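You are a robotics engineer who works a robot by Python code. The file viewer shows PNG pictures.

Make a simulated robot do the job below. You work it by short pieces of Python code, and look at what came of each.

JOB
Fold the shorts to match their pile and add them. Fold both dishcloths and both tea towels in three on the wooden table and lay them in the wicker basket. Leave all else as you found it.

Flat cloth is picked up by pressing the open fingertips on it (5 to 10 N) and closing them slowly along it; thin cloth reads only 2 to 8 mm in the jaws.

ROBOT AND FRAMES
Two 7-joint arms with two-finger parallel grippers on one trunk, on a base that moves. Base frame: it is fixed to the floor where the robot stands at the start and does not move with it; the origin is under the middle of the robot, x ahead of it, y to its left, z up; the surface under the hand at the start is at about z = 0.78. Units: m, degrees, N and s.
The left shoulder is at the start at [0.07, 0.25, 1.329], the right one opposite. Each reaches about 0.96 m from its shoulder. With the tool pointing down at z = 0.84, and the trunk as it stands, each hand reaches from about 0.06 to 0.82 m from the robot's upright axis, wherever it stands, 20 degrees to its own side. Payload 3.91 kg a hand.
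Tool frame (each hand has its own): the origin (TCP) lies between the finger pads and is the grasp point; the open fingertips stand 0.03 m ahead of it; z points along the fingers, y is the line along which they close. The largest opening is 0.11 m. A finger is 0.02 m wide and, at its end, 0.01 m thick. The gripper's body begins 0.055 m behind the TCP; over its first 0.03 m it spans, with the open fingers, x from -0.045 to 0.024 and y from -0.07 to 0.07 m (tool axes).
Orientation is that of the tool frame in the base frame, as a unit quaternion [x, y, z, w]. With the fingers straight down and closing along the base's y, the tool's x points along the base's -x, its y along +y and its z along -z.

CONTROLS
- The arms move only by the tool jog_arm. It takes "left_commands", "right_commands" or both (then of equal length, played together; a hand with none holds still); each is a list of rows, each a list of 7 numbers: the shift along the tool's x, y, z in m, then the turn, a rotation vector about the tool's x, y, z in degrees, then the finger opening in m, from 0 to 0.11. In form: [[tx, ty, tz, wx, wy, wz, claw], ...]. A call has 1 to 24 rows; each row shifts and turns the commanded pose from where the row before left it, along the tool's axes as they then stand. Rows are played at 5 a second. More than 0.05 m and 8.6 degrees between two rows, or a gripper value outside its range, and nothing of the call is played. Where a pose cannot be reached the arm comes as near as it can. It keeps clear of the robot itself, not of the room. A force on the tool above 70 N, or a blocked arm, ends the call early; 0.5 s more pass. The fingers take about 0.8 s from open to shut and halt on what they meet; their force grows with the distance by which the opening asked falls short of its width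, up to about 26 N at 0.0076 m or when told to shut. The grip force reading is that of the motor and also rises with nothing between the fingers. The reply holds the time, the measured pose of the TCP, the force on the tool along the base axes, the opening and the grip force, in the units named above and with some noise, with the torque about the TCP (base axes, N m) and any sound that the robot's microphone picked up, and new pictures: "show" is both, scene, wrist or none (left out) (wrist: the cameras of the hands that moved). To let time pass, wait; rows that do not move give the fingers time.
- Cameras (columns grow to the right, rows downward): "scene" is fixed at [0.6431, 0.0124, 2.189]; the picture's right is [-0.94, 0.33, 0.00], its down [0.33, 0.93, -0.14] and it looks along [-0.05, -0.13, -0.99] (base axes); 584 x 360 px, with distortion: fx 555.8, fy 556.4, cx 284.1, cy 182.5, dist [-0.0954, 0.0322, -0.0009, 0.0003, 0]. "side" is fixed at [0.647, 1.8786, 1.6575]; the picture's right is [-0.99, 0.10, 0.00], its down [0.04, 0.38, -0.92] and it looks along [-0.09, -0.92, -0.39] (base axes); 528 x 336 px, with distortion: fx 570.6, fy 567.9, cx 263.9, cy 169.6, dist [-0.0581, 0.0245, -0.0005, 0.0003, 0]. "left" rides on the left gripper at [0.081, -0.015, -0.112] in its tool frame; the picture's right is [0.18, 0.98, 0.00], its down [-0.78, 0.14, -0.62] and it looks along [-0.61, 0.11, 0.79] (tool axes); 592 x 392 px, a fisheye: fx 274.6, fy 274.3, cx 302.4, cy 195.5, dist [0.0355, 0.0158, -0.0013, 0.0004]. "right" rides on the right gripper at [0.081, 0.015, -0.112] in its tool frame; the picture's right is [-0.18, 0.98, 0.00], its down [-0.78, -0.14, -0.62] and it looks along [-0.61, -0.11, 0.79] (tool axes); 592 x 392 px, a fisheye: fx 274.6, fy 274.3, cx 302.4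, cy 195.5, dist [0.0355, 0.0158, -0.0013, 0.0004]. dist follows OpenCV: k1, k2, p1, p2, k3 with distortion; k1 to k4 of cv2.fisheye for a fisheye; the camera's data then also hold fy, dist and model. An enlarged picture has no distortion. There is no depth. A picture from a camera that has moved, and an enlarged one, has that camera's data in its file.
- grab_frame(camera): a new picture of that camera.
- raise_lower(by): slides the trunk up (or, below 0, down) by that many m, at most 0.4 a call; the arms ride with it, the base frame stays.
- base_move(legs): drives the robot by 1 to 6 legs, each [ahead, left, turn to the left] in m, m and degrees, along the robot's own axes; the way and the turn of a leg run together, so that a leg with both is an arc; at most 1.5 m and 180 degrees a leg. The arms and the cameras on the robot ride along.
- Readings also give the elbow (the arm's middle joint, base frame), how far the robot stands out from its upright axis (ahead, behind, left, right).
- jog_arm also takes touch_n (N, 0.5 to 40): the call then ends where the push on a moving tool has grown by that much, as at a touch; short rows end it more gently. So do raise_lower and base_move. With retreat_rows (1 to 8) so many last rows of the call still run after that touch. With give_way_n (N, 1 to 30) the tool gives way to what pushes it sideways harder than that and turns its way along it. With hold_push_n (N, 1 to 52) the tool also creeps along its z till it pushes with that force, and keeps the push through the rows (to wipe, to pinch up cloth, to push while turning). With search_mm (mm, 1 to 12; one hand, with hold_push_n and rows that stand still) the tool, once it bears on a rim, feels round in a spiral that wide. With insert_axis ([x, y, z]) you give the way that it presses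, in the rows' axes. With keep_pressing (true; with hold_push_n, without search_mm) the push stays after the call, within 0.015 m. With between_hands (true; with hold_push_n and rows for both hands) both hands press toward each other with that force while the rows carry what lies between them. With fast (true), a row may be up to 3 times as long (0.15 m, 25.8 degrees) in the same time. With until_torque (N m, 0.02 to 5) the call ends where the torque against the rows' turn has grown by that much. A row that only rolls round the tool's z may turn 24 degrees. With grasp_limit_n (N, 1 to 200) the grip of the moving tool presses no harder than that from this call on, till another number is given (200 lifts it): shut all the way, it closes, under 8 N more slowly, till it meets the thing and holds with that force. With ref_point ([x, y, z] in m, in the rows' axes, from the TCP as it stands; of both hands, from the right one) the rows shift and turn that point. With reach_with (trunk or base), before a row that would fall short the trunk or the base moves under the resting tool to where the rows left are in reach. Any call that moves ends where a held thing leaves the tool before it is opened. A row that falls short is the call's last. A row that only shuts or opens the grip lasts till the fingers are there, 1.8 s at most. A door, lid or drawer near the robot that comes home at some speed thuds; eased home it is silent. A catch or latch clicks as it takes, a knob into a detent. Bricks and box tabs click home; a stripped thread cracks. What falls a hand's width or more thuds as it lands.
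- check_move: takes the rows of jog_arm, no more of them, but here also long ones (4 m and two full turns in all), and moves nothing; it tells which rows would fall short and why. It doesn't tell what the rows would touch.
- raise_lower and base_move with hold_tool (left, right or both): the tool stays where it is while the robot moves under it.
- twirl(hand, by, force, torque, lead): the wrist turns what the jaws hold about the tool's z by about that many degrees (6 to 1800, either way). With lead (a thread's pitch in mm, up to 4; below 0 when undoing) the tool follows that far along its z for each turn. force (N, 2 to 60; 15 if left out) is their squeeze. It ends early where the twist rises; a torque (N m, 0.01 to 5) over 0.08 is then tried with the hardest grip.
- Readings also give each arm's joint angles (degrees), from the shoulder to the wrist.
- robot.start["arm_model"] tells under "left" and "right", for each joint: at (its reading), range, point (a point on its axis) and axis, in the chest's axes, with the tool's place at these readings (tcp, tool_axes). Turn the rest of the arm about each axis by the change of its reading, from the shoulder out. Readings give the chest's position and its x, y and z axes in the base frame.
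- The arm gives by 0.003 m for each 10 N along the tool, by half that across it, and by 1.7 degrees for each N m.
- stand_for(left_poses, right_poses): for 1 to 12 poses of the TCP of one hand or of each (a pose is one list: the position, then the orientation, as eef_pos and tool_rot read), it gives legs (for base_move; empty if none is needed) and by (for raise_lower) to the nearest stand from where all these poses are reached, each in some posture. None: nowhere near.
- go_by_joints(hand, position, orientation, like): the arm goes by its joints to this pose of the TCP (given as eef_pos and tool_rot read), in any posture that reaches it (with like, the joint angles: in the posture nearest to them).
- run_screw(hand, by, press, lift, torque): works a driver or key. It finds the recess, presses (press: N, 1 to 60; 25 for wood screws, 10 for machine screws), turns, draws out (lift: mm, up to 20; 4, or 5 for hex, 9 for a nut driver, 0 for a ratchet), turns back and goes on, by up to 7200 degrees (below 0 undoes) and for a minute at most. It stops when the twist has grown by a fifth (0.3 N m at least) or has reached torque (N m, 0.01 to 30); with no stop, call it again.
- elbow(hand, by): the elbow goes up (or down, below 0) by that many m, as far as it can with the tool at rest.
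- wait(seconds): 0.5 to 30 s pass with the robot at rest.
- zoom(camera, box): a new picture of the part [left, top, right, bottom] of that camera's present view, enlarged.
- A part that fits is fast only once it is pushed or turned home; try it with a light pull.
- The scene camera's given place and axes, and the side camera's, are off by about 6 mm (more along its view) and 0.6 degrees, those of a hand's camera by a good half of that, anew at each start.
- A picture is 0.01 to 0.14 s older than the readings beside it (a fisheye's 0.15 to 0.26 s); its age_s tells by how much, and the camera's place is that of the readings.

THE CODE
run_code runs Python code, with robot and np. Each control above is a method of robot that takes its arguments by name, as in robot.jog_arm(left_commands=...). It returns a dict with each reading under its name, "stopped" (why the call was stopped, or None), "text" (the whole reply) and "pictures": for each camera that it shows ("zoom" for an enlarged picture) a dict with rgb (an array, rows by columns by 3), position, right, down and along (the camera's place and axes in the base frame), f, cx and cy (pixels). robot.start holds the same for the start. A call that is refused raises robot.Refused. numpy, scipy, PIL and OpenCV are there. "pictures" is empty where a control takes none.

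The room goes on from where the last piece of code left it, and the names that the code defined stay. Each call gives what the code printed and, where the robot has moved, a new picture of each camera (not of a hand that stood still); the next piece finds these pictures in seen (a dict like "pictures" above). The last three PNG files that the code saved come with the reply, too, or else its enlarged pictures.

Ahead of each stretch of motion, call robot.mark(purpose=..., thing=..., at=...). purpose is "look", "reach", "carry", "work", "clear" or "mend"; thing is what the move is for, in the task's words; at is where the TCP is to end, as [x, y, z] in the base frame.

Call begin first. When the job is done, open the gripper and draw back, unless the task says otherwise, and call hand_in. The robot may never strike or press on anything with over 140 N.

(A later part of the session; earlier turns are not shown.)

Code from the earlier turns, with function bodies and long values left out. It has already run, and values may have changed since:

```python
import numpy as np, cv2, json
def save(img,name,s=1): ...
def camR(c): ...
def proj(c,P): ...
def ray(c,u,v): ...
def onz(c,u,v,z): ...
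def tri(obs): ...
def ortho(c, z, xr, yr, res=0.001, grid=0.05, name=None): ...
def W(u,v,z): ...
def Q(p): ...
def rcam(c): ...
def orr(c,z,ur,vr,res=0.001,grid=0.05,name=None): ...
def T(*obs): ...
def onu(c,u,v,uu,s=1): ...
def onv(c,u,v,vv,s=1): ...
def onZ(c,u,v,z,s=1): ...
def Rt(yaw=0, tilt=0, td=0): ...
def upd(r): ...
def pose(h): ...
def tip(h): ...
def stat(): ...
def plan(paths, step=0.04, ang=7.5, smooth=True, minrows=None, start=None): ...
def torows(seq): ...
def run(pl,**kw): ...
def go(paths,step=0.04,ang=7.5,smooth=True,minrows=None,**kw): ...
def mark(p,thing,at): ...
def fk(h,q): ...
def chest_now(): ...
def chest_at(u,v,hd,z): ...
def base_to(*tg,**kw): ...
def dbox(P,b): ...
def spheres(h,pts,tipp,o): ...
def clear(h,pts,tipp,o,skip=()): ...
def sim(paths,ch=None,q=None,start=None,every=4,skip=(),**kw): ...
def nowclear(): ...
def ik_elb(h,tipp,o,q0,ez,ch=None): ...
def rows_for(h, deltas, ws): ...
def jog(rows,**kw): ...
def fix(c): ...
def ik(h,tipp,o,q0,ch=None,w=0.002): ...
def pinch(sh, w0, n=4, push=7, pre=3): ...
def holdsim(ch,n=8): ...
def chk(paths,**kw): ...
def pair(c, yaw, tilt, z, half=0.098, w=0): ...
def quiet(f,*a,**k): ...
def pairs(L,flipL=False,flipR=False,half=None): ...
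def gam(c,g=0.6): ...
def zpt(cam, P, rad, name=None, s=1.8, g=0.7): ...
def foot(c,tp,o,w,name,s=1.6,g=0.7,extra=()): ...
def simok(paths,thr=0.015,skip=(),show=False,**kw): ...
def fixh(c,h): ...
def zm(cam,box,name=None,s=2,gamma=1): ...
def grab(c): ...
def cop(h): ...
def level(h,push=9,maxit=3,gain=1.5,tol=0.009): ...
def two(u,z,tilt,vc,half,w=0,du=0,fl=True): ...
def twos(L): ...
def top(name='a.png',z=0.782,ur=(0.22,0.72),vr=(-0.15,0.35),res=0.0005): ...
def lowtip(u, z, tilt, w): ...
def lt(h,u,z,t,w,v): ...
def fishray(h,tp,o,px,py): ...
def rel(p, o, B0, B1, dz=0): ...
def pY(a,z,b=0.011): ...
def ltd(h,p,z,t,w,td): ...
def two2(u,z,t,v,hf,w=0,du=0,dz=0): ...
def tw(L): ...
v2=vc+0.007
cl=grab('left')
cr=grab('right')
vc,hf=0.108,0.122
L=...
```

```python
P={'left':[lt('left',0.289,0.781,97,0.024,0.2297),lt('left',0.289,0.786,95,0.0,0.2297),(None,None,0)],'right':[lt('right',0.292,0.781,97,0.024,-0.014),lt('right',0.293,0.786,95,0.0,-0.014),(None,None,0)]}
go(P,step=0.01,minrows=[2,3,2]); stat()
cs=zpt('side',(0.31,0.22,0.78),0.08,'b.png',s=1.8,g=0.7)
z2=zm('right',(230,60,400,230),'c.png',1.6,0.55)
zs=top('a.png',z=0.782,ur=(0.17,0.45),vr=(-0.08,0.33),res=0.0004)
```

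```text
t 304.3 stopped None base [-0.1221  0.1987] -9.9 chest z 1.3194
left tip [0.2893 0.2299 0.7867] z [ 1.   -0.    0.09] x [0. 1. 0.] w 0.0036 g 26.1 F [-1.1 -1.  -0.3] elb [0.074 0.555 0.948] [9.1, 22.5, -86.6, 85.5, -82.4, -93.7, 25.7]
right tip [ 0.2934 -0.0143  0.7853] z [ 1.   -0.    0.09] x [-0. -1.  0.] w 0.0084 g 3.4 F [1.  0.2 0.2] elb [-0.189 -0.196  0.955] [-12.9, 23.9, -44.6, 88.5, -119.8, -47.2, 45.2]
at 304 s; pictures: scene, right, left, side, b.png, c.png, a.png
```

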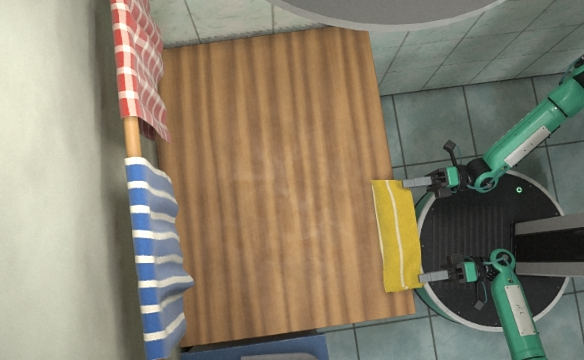

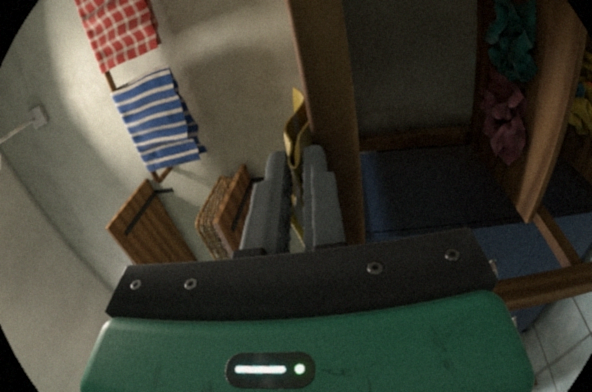

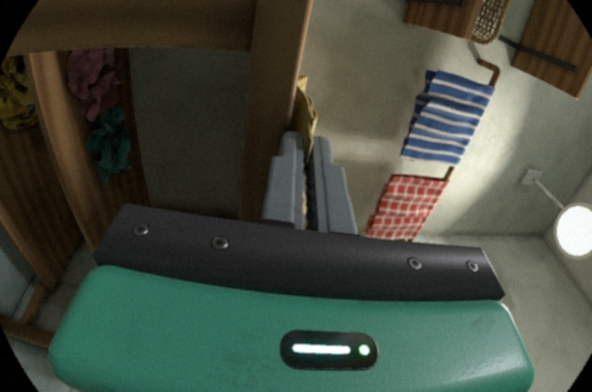

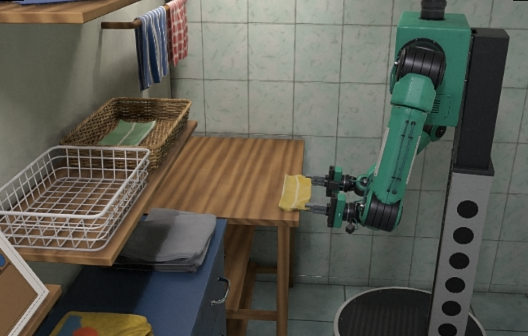

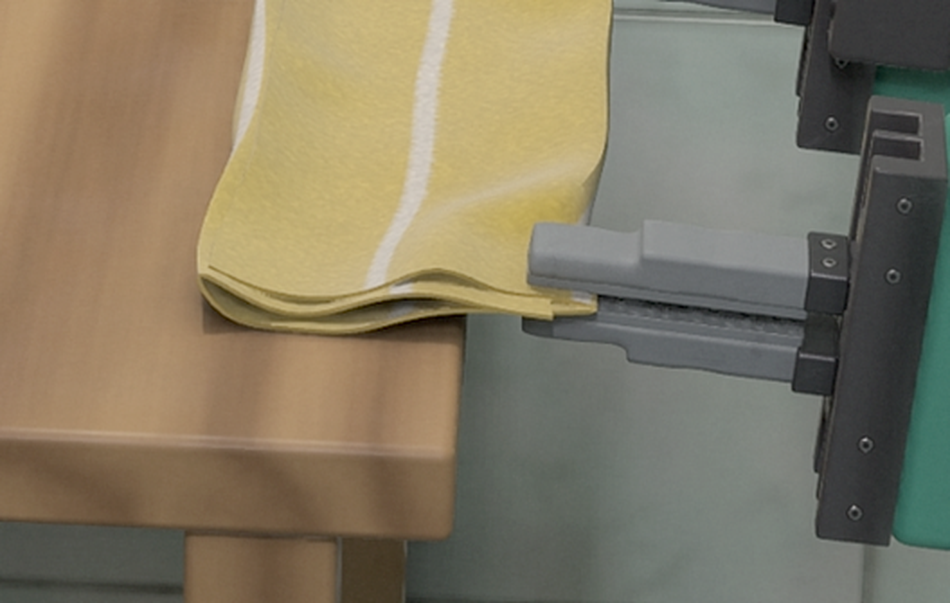

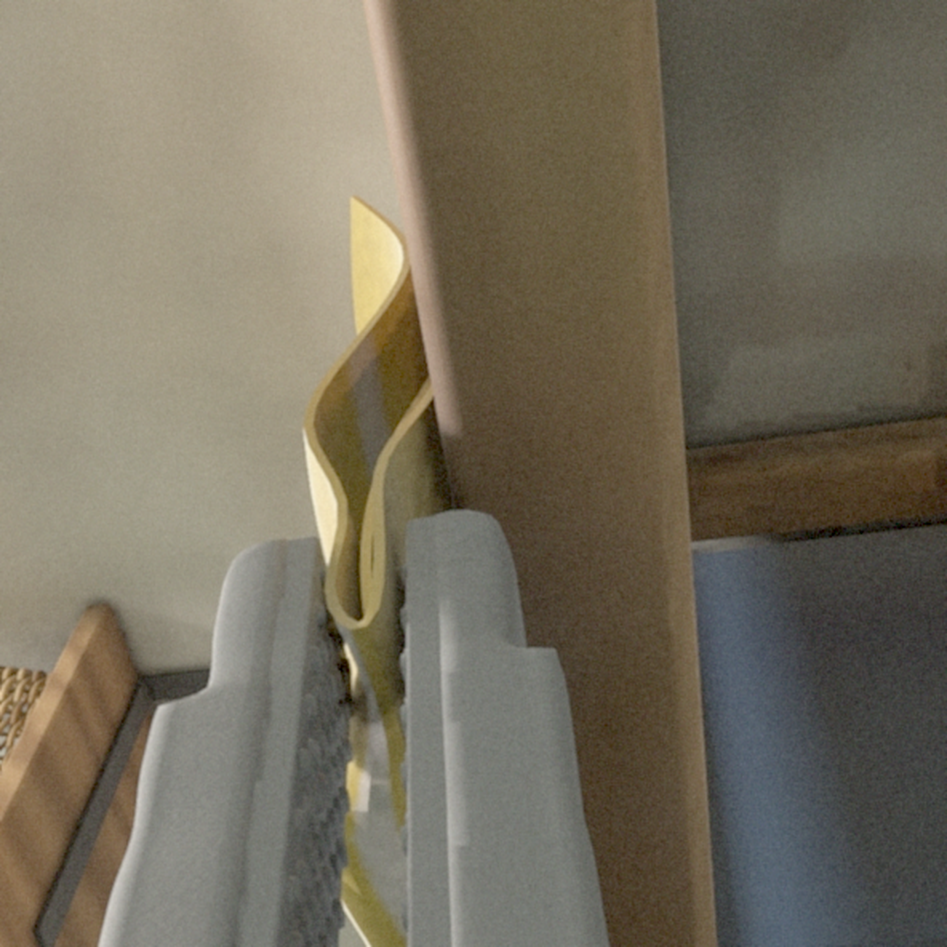

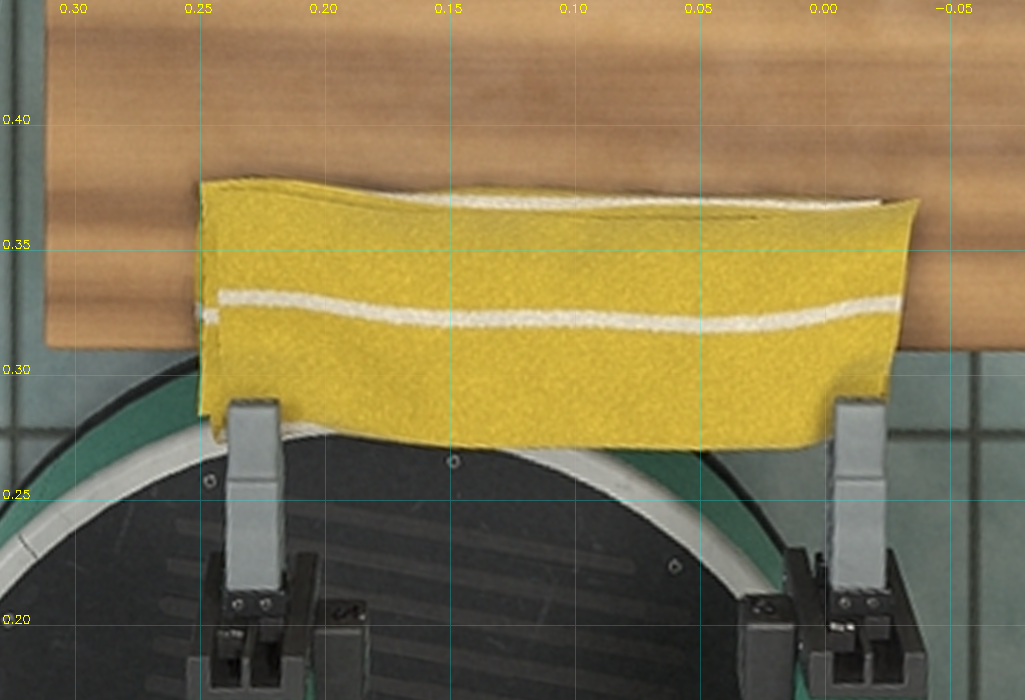

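```python
mark('carry','yellow dishcloth',(0.67,0.673,1.175))
r=upd(robot.raise_lower(by=0.18)); print(r['stopped']); stat()
cs=zpt('side',(0.31,0.22,0.93),0.10,'a.png',s=1.8,g=0.7)
z2=zm('right',(230,60,400,230),'c.png',1.6,0.55)
```

```text
None
t 306.9 stopped None base [-0.1221  0.1987] -9.9 chest z 1.4994
left tip [0.2892 0.2298 0.9655] z [ 1.   -0.    0.09] x [0. 1. 0.] w 0.0036 g 25.7 F [-1.1 -1.2 -0.4] elb [0.076 0.554 1.128] [9.4, 22.5, -87.1, 85.3, -82.1, -94.0, 25.9]
right tip [ 0.294  -0.0144  0.9645] z [ 1.   -0.    0.09] x [-0. -1.  0.] w 0.0084 g 3.6 F [1.2 0.3 0.2] elb [-0.19  -0.194  1.134] [-13.1, 23.7, -44.2, 88.4, -120.4, -46.9, 45.5]
at 307 s; pictures: scene, right, left, side, a.png, c.png
```

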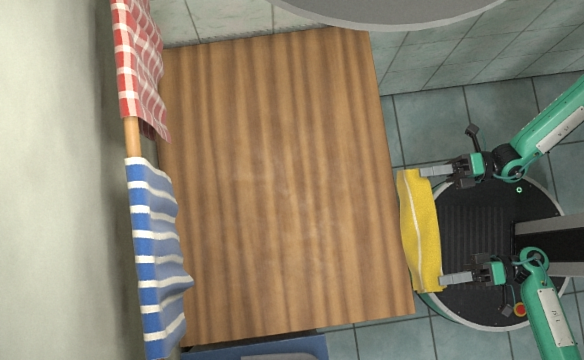

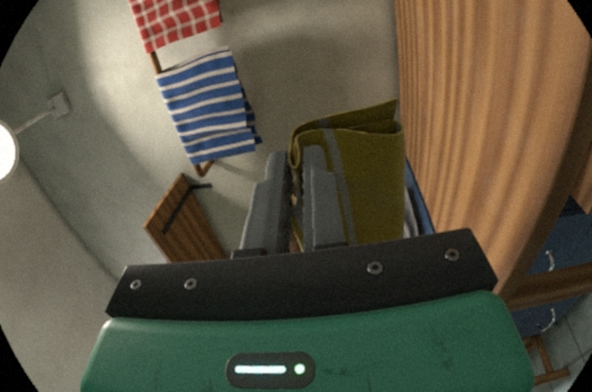

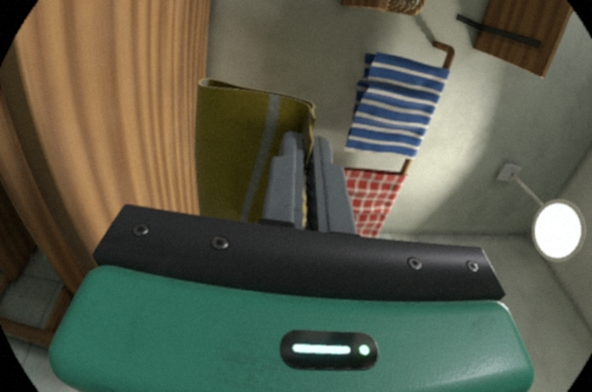

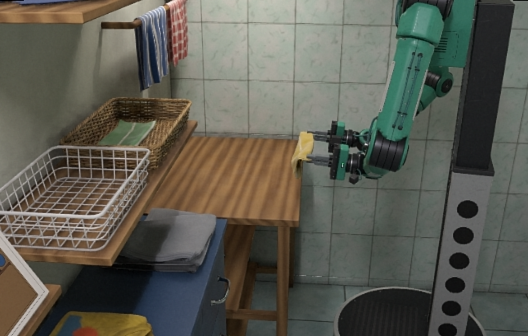

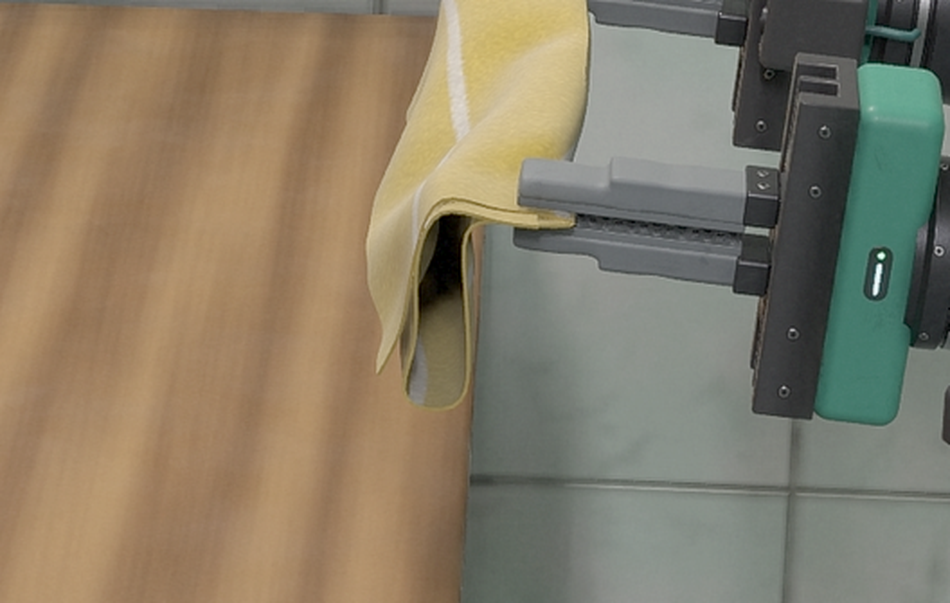

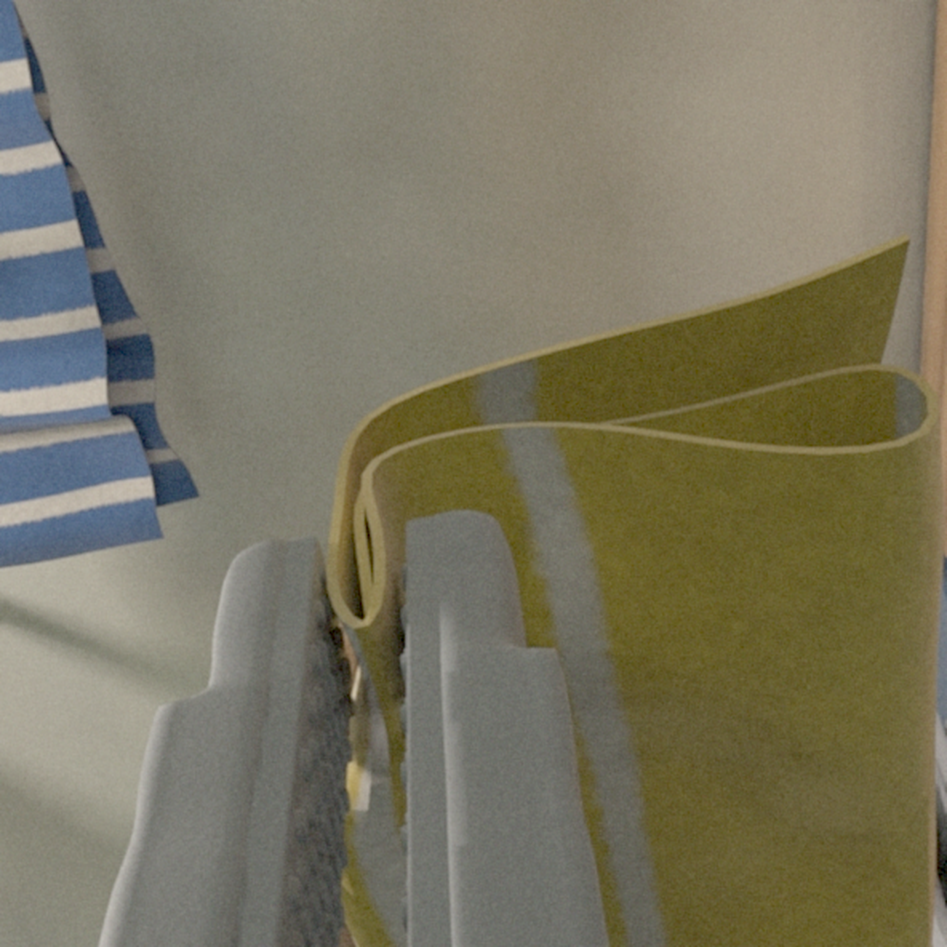

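```python
base_to((-0.02,0.64,-10)); stat()
vb=0.551; hfY=(tip('left')[1]-tip('right')[1])/2; du=(tip('left')[0]-tip('right')[0])/2; print(hfY,du)
L=[(0.46,1.15,90,vb,hfY,0,-0.002),(0.53,1.28,78,vb,hfY,0,-0.002),(0.64,1.315,62,vb,hfY,0,-0.002),(0.735,1.28,46,vb,hfY,0,-0.002),(0.755,1.232,38,vb,hfY,0,-0.002)]
L2=[(0.738,1.210,33,vb,hfY,0,-0.002),(0.712,1.180,24,vb,hfY,0,-0.002),(0.692,1.155,12,vb,hfY,0,-0.002),(0.683,1.143,5,vb,hfY,0,-0.002)]
print(simok(twos(L+L2),skip=('baskets',),show=True))
if simok(twos(L),thr=0.02):
    go(twos(L),step=[0.04,0.04,0.04,0.035,0.02]); stat()
cl=grab('left'); cr=grab('right')
save(255*(cl['rgb']/255.)**0.6,'b.png',1.8); save(255*(cr['rgb']/255.)**0.6,'c.png',1.8)
cs=zpt('side',(0.76,0.55,1.18),0.18,'a.png',s=1.8,g=0.7)
```

```text
[[0.024352048025835044, 0.452308369027192, -0.10000000000000142]] None
t 310.4 stopped None base [-0.0152  0.645 ] -10.8 chest z 1.4992
left tip [0.394  0.6717 0.9665] z [ 1.   -0.01  0.09] x [0.01 1.   0.  ] w 0.0036 g 25.8 F [-1.3 -1.5 -0.6] elb [0.183 0.999 1.128] [9.4, 22.5, -87.0, 85.5, -82.1, -94.0, 25.8]
right tip [0.3959 0.4279 0.9651] z [ 1.   -0.01  0.09] x [-0.01 -1.    0.  ] w 0.0084 g 4.4 F [0.9 0.4 0.3] elb [-0.089  0.252  1.134] [-13.2, 23.7, -44.1, 88.6, -120.4, -46.8, 45.3]
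0.12189614652723563 -0.0009378488153081455
l 0 [0.39 0.67 0.97] e0.000 elb [0.18 1.   1.13] [ 10  22 -87  85 -82 -94  26] (0.241, 'handles', 'body')
l 3 [0.43 0.67 1.08] e0.000 elb [0.21 1.04 1.15] [ 14  29 -83 108 -75 -92   9] (0.275, 'shelf', 'body')
l 6 [0.47 0.67 1.19] e0.000 elb [0.25 1.04 1.17] [ 20  31 -77 124 -61 -92  -7] (0.235, 'shelf', 'body')
l 9 [0.53 0.67 1.28] e0.000 elb [0.31 1.02 1.19] [ 30  29 -65 133 -36 -96 -22] (0.218, 'shelf', 'body')
l 12 [0.64 0.67 1.32] e0.000 elb [0.37 0.99 1.23] [ 41  25 -48 122  -5 -97 -32] (0.1, 'upshelf', 'body')
l 15 [0.73 0.67 1.28] e0.000 elb [0.41 0.95 1.26] [ 48  21 -42 100  12 -93 -40] (0.04, 'upshelf', 'wrist')
l 18 [0.74 0.67 1.21] e0.000 elb [0.4  0.94 1.25] [ 47  19 -41  91  19 -94 -43] (0.069, 'upshelf', 'wrist')
l 21 [0.7  0.67 1.17] e0.000 elb [0.4  0.93 1.24] [  46   17  -39   87   28 -101  -44] (0.088, 'upshelf', 'wrist')
l 23 [0.68 0.67 1.14] e0.000 elb [0.4  0.91 1.25] [  47   15  -38   80   36 -107  -46] (0.1, 'shelf', 'body')
left worst (0.04, 'upshelf', 'wrist', 15)
r 0 [0.4  0.43 0.97] e0.000 elb [-0.09  0.25  1.13] [ -13   24  -44   88 -120  -47   46] (0.143, 'table', 'body')
r 3 [0.43 0.43 1.08] e0.000 elb [-0.12  0.27  1.13] [ -18   20  -32  109 -101  -27   19] (0.244, 'table', 'body')
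r 6 [0.48 0.43 1.19] e0.000 elb [-0.04  0.22  1.14] [ -5  27 -38 124 -51 -39 -24] (0.23, 'shelf', 'body')
r 9 [0.53 0.43 1.28] e0.000 elb [0.09 0.19 1.16] [ 16  28 -41 131 -19 -62 -43] (0.215, 'shelf', 'body')
r 12 [0.64 0.43 1.32] e0.000 elb [0.23 0.22 1.21] [ 38  20 -38 114   6 -78 -54] (0.098, 'upshelf', 'body')
r 15 [0.74 0.43 1.28] e0.000 elb [0.3  0.26 1.26] [ 50  12 -38  89  18 -81 -61] (0.038, 'upshelf', 'wrist')
r 18 [0.74 0.43 1.21] e0.000 elb [0.31 0.28 1.26] [ 51   9 -39  78  23 -84 -64] (0.07, 'upshelf', 'wrist')
r 21 [0.7  0.43 1.17] e0.000 elb [0.31 0.29 1.26] [ 51   8 -39  73  28 -94 -66] (0.088, 'upshelf', 'wrist')
r 23 [0.68 0.43 1.14] e0.000 elb [0.33 0.3  1.28] [  54    5  -39   63   32 -101  -68] (0.099, 'shelf', 'body')
right worst (0.038, 'upshelf', 'wrist', 15)

True
left worst (0.04, 'upshelf', 'wrist', 15) | right worst (0.038, 'upshelf', 'wrist', 15)
t 314.9 stopped None base [-0.015   0.6452] -10.8 chest z 1.4997
left tip [0.7533 0.6765 1.2327] z [ 0.62 -0.   -0.79] x [-0.    1.   -0.01] w 0.0036 g 25.6 F [-1.2 -1.3 -0.2] elb [0.406 0.945 1.253] [47.5, 19.5, -40.1, 93.2, 16.2, -91.9, -42.9]
right tip [0.7583 0.4314 1.2324] z [ 0.62 -0.   -0.79] x [ 0. -1.  0.] w 0.0046 g 24.5 F [ 0.5 -0.1  0.2] elb [0.311 0.287 1.258] [50.3, 7.8, -36.0, 79.6, 18.8, -82.1, -65.6]
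at 315 s; pictures: scene, right, left, side, b.png, c.png, a.png
```

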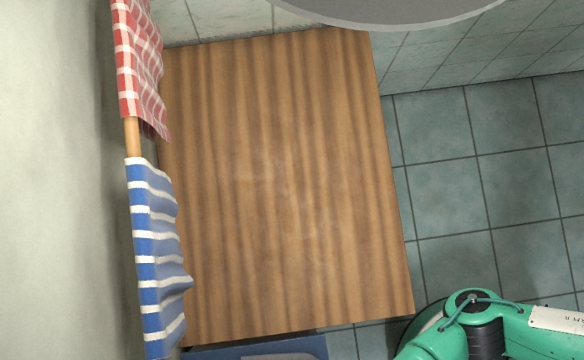

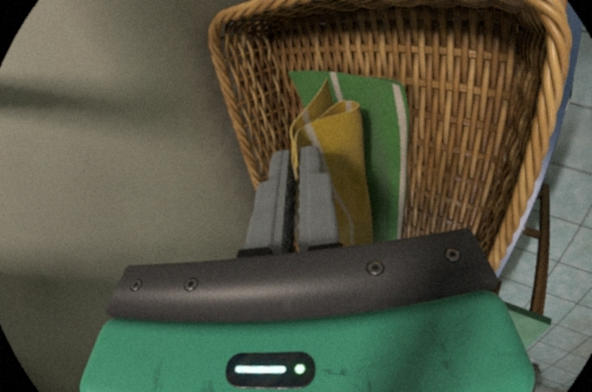

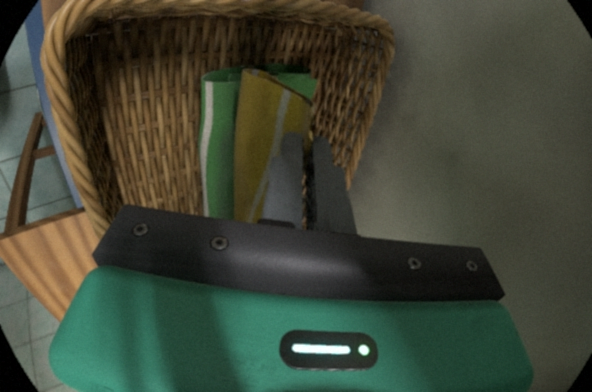

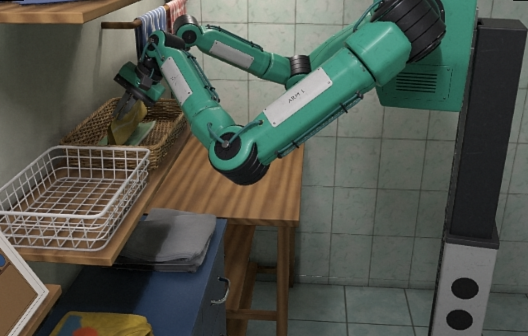

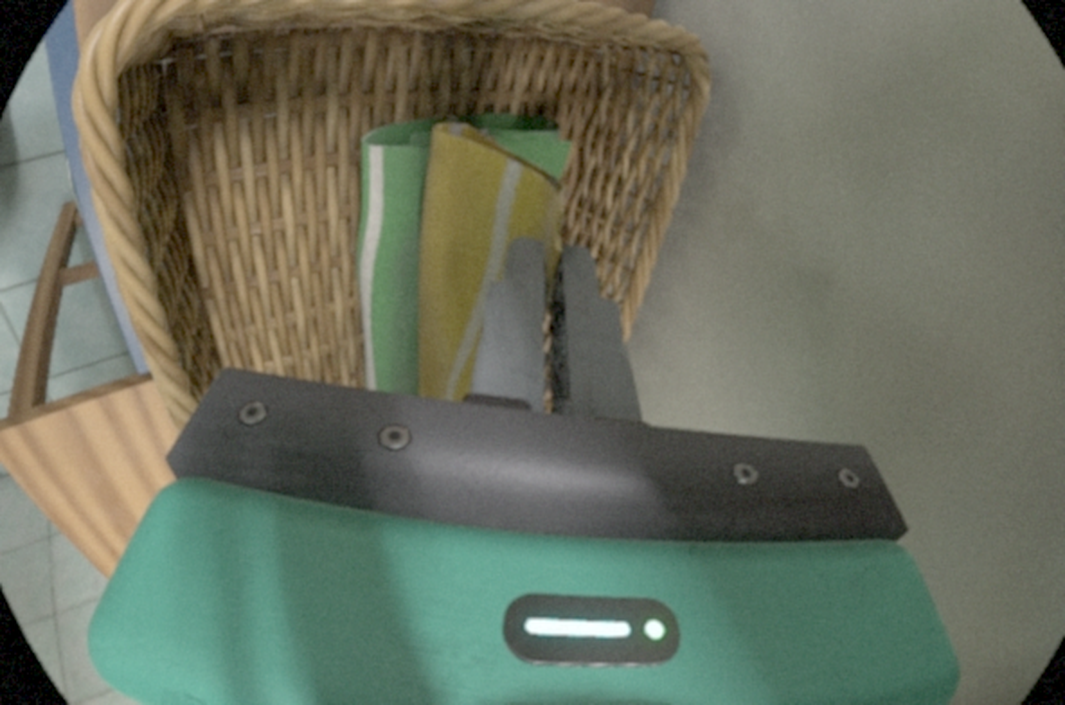

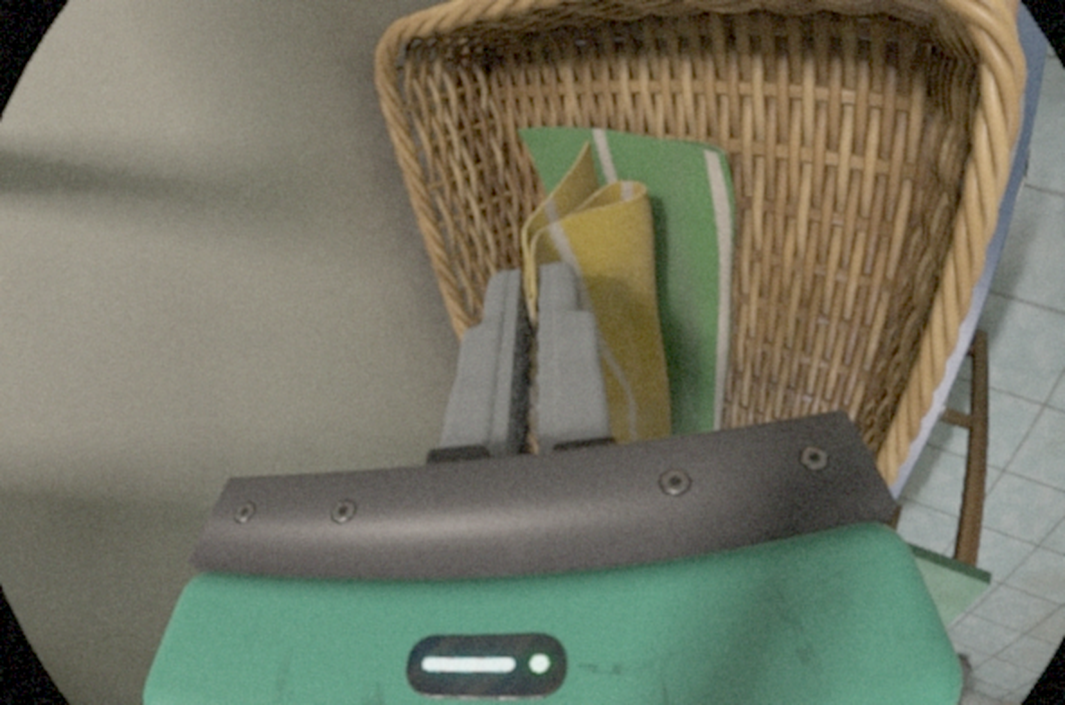

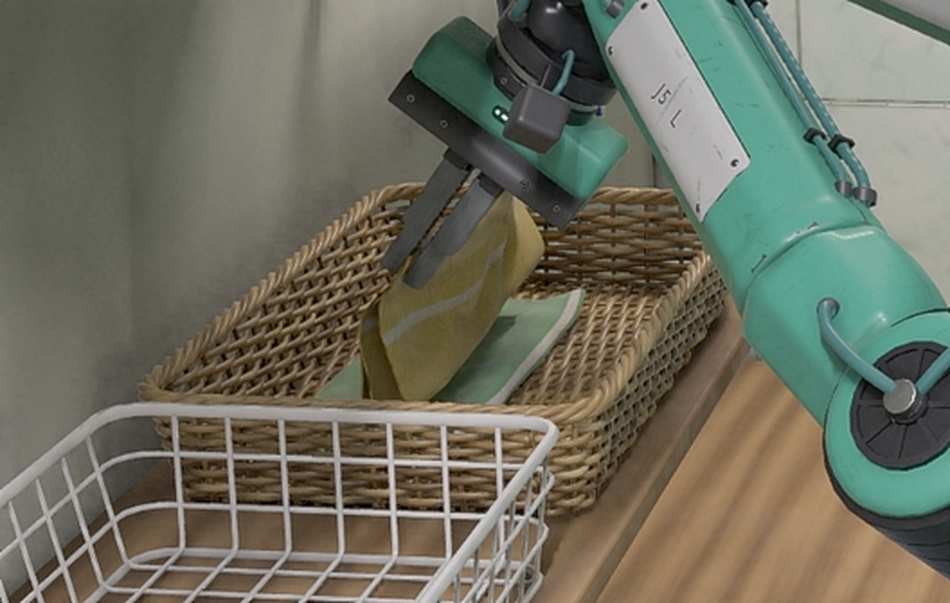

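```python
L2=[(0.749,1.217,35,vb,hfY,0,-0.002),(0.728,1.198,29,vb,hfY,0,-0.002),(0.709,1.177,21,vb,hfY,0,-0.002)]
if simok(twos(L2),skip=('baskets',),step=0.014): go(twos(L2),step=0.014); stat()
cl=grab('left'); cr=grab('right')
save(255*(cl['rgb']/255.)**0.6,'b.png',1.8); save(255*(cr['rgb']/255.)**0.6,'c.png',1.8)
cs=zpt('side',(0.74,0.55,1.18),0.18,'a.png',s=1.8,g=0.7)
```

```text
left worst (0.058, 'upshelf', 'wrist', 0) | right worst (0.058, 'upshelf', 'wrist', 0)
t 317.9 stopped None base [-0.015   0.6452] -10.8 chest z 1.5001
left tip [0.7071 0.6729 1.1765] z [ 0.36  0.   -0.93] x [-0.  1.  0.] w 0.0036 g 25.8 F [-0.9 -0.8  0.3] elb [0.398 0.931 1.241] [45.5, 17.2, -38.5, 89.7, 25.3, -101.0, -43.9]
right tip [0.7107 0.4296 1.1766] z [ 0.36  0.   -0.93] x [-0. -1. -0.] w 0.0046 g 23.9 F [0.4 0.1 0. ] elb [0.308 0.295 1.251] [49.0, 6.8, -35.2, 76.4, 24.2, -94.3, -67.2]
at 318 s; pictures: scene, right, left, side, b.png, c.png, a.png
```

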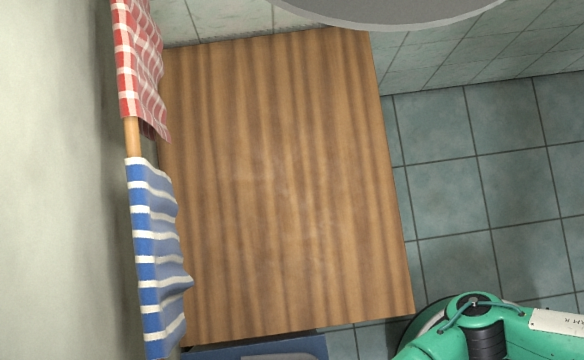

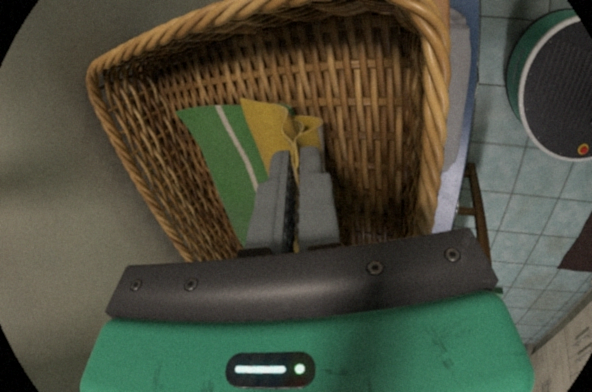

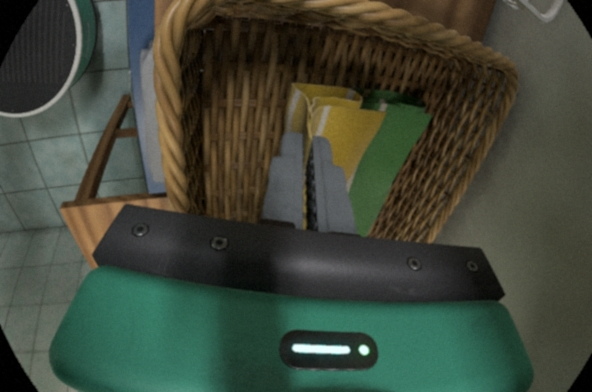

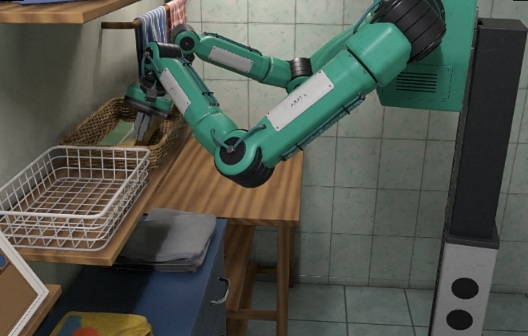

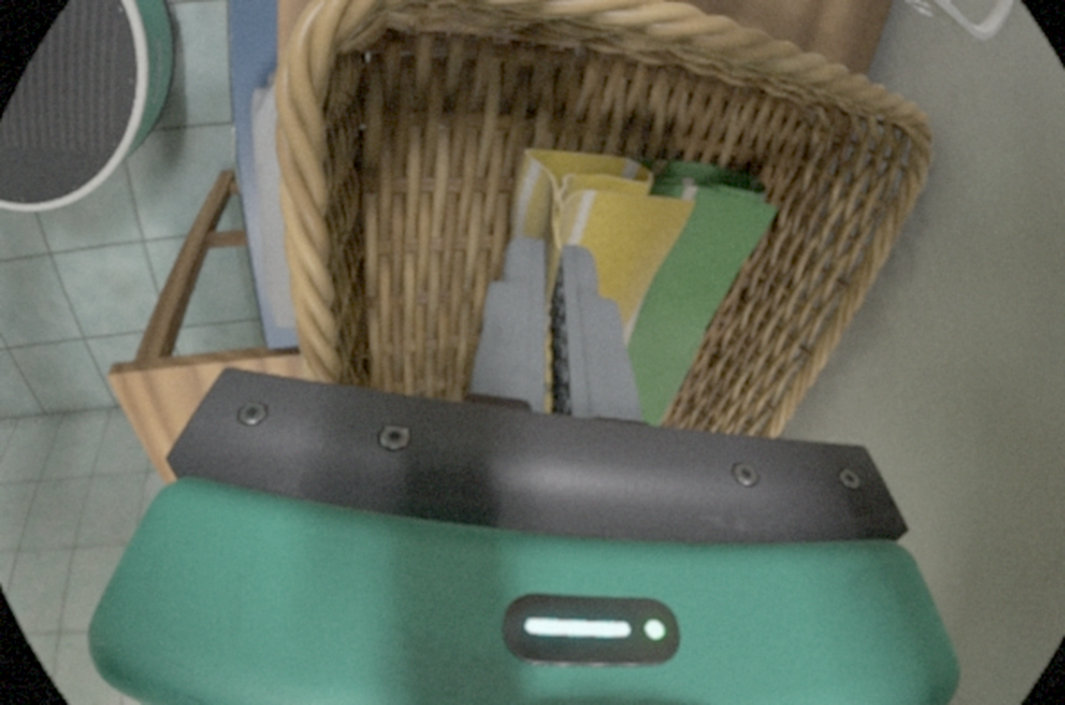

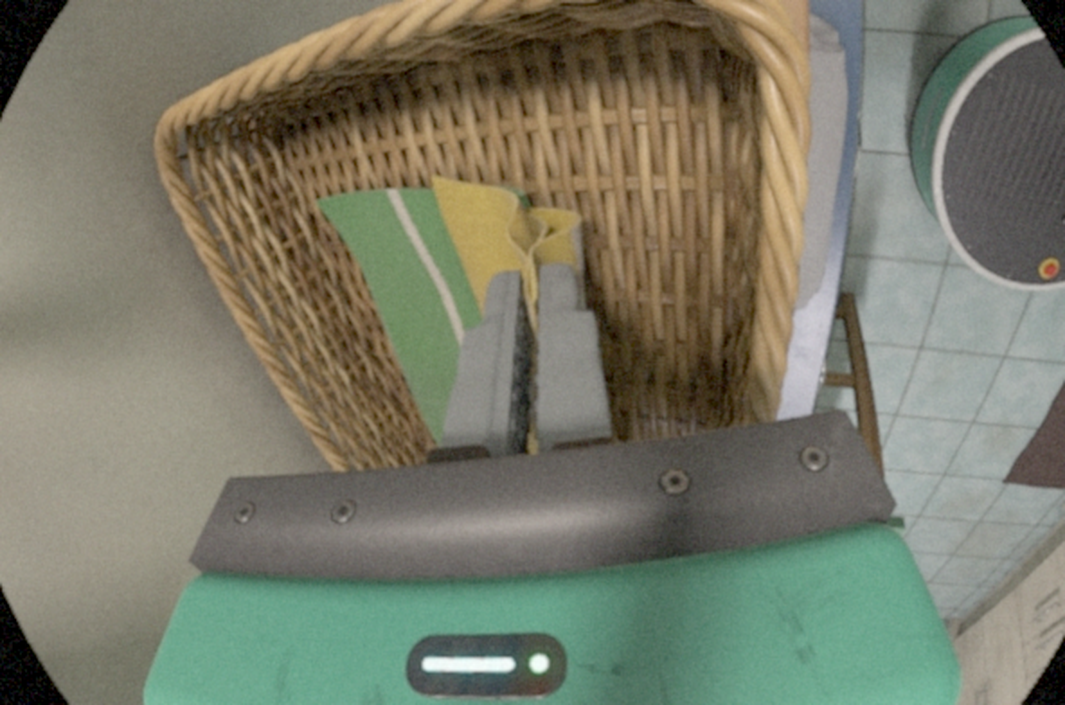

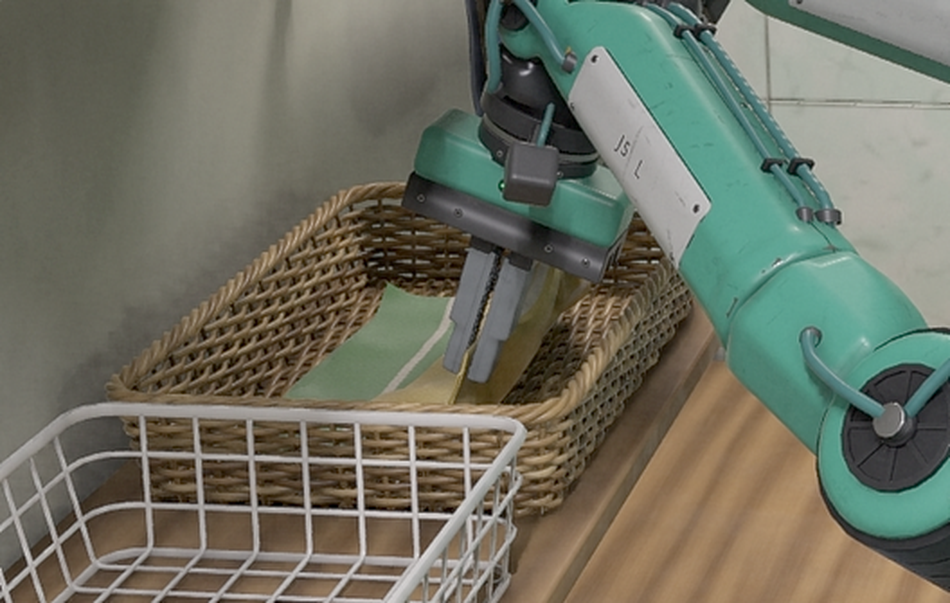

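```python
print(onZ(cl,368,200,1.128,1.8),onZ(cr,727,200,1.128,1.8),onZ(cl,325,200,1.19,1.8),onZ(cr,762,200,1.19,1.8))
L2=[(0.689,1.159,11,vb,hfY,0,-0.001),(0.677,1.144,4,vb,hfY,0,0)]
if simok(twos(L2),skip=('baskets',),step=0.012): go(twos(L2),step=0.012); stat()
cl=grab('left'); cr=grab('right')
save(255*(cl['rgb']/255.)**0.6,'b.png',1.8); save(255*(cr['rgb']/255.)**0.6,'c.png',1.8)
```

```text
[0.6511 0.6781 1.128 ] [0.6531 0.4164 1.128 ] [0.6369 0.7035 1.19  ] [0.6419 0.391  1.19  ]
left worst (0.082, 'upshelf', 'wrist', 0) | right worst (0.082, 'upshelf', 'wrist', 0)
t 319.5 stopped None base [-0.015   0.6452] -10.8 chest z 1.5002
left tip [0.6764 0.6726 1.1452] z [ 0.07  0.   -1.  ] x [-0.  1. -0.] w 0.0036 g 25.7 F [-0.2 -0.5  2.1] elb [0.401 0.912 1.241] [46.1, 14.4, -36.0, 82.0, 34.2, -109.4, -45.7]
right tip [0.6758 0.4293 1.1447] z [ 0.07 -0.   -1.  ] x [-0. -1.  0.] w 0.0048 g 25.0 F [-0.2  0.4  1.5] elb [0.32  0.309 1.263] [51.2, 4.5, -35.1, 67.7, 29.5, -105.1, -68.6]
at 320 s; pictures: scene, right, left, side, b.png, c.png
```

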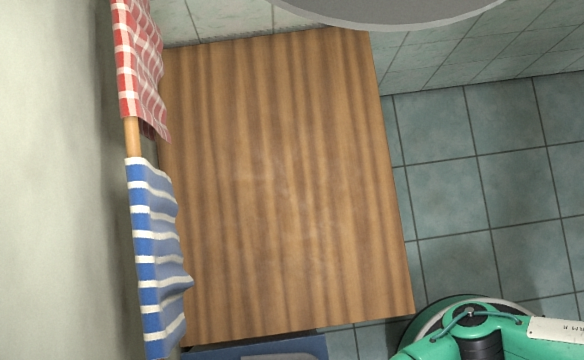

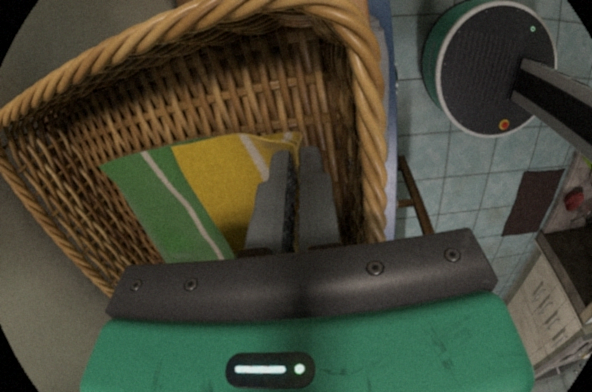

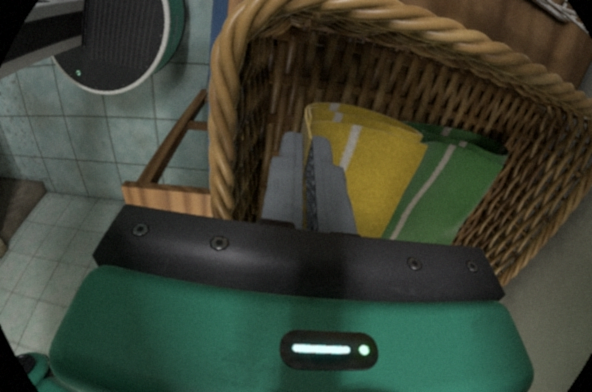

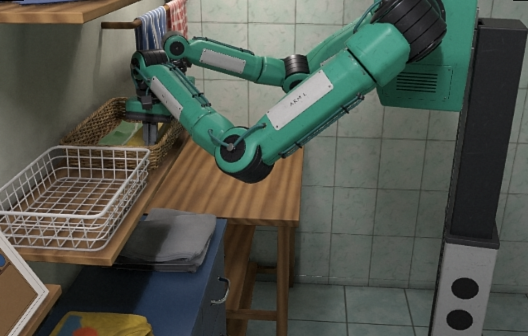

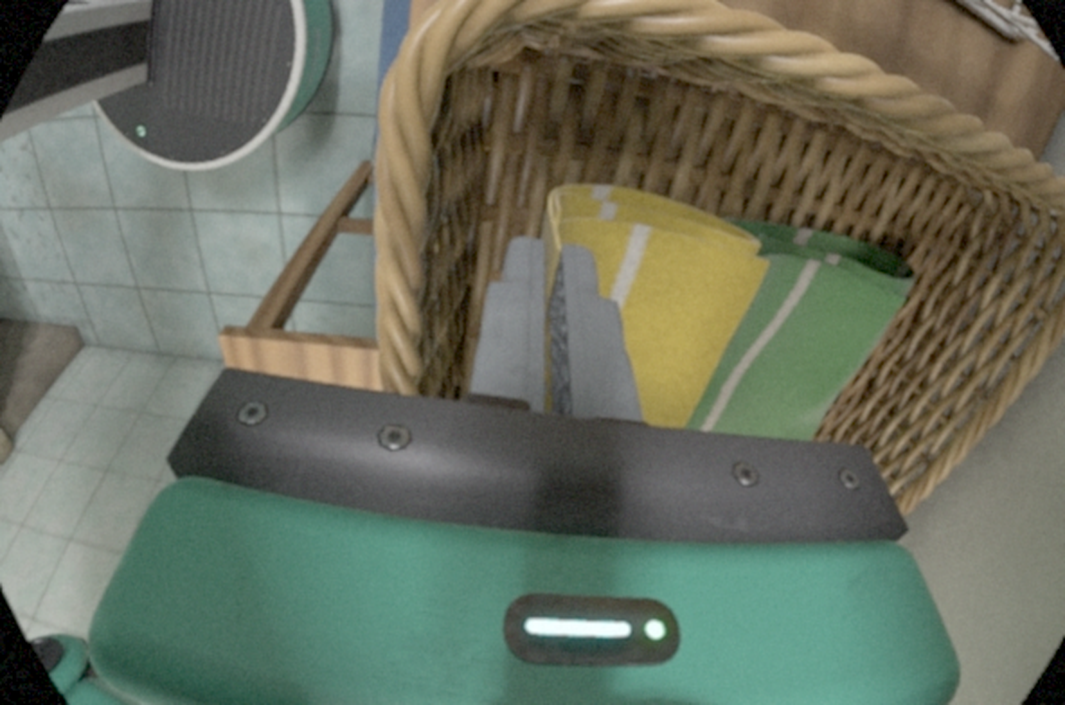

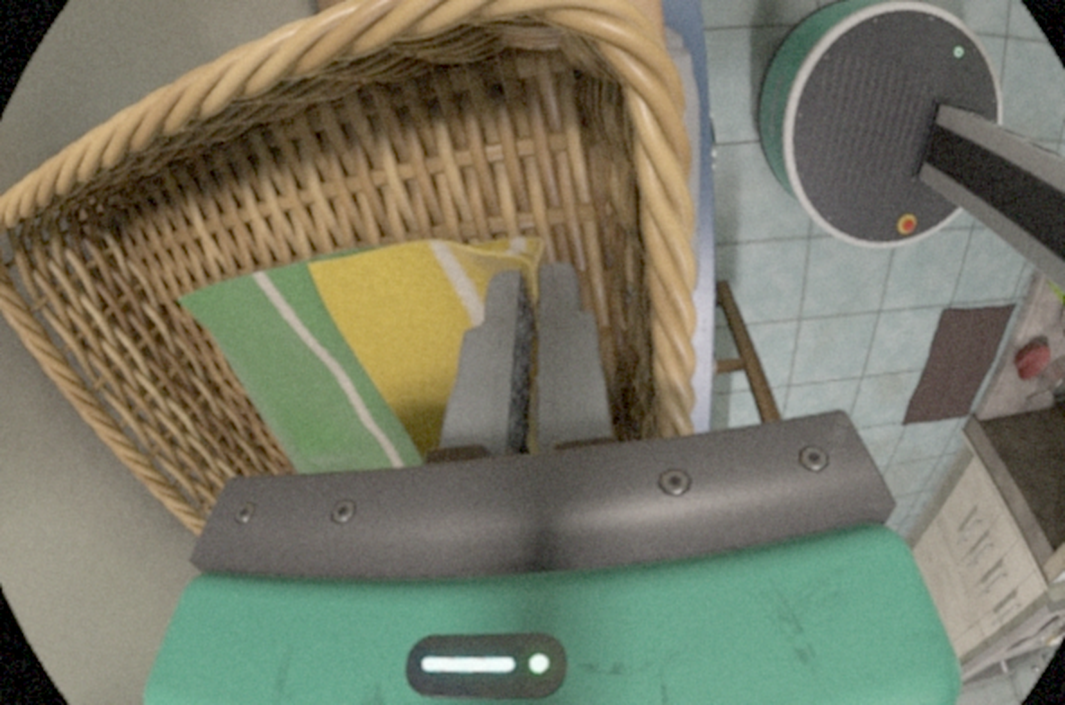

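```python
L2=[(0.676,1.149,3,vb,hfY,0.016),(0.674,1.165,3,vb,hfY,0.018),(0.676,1.205,14,vb,hfY,0.02),(0.665,1.245,34,vb,hfY,0.03)]
if simok(twos(L2),skip=('baskets',),step=0.02):
    mark('clear','yellow dishcloth',(0.648,0.673,1.27)); go(twos(L2),step=[0.01,0.008,0.02,0.03],minrows=[3,2,2,2]); stat()
cl=grab('left'); cr=grab('right')
a=orr(cl,1.14,(0.6,0.9),(0.5,0.78),res=0.0005); b=orr(cr,1.14,(0.6,0.9),(0.32,0.6),res=0.0005)
save(255*(np.hstack([np.array(a),np.array(b)])/255.)**0.7,'a.png')
save(255*(np.hstack([cl['rgb'][:260,130:430],cr['rgb'][:260,170:470]])/255.)**0.6,'b.png',1.8)
cs=zpt('side',(0.74,0.55,1.18),0.18,'c.png',s=1.8,g=0.7)
```

```text
left worst (0.042, 'upshelf', 'wrist', 6) | right worst (0.042, 'upshelf', 'wrist', 6)
t 323.0 stopped None base [-0.0151  0.6452] -10.8 chest z 1.4992
left tip [0.6648 0.6725 1.2442] z [ 0.56 -0.01 -0.83] x [ 0.01  1.   -0.  ] w 0.0298 g 0.2 F [-1.  -1.1  0. ] elb [0.401 0.972 1.256] [47.0, 23.7, -45.0, 107.4, 22.6, -103.1, -34.0]
right tip [0.6654 0.4293 1.2453] z [ 0.56  0.01 -0.83] x [ 0. -1. -0.] w 0.0297 g 0.0 F [ 0.7 -0.3  0.1] elb [0.276 0.262 1.228] [44.1, 12.3, -34.5, 98.1, 21.2, -96.1, -62.1]
at 323 s; pictures: scene, right, left, side, a.png, b.png, c.png
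```

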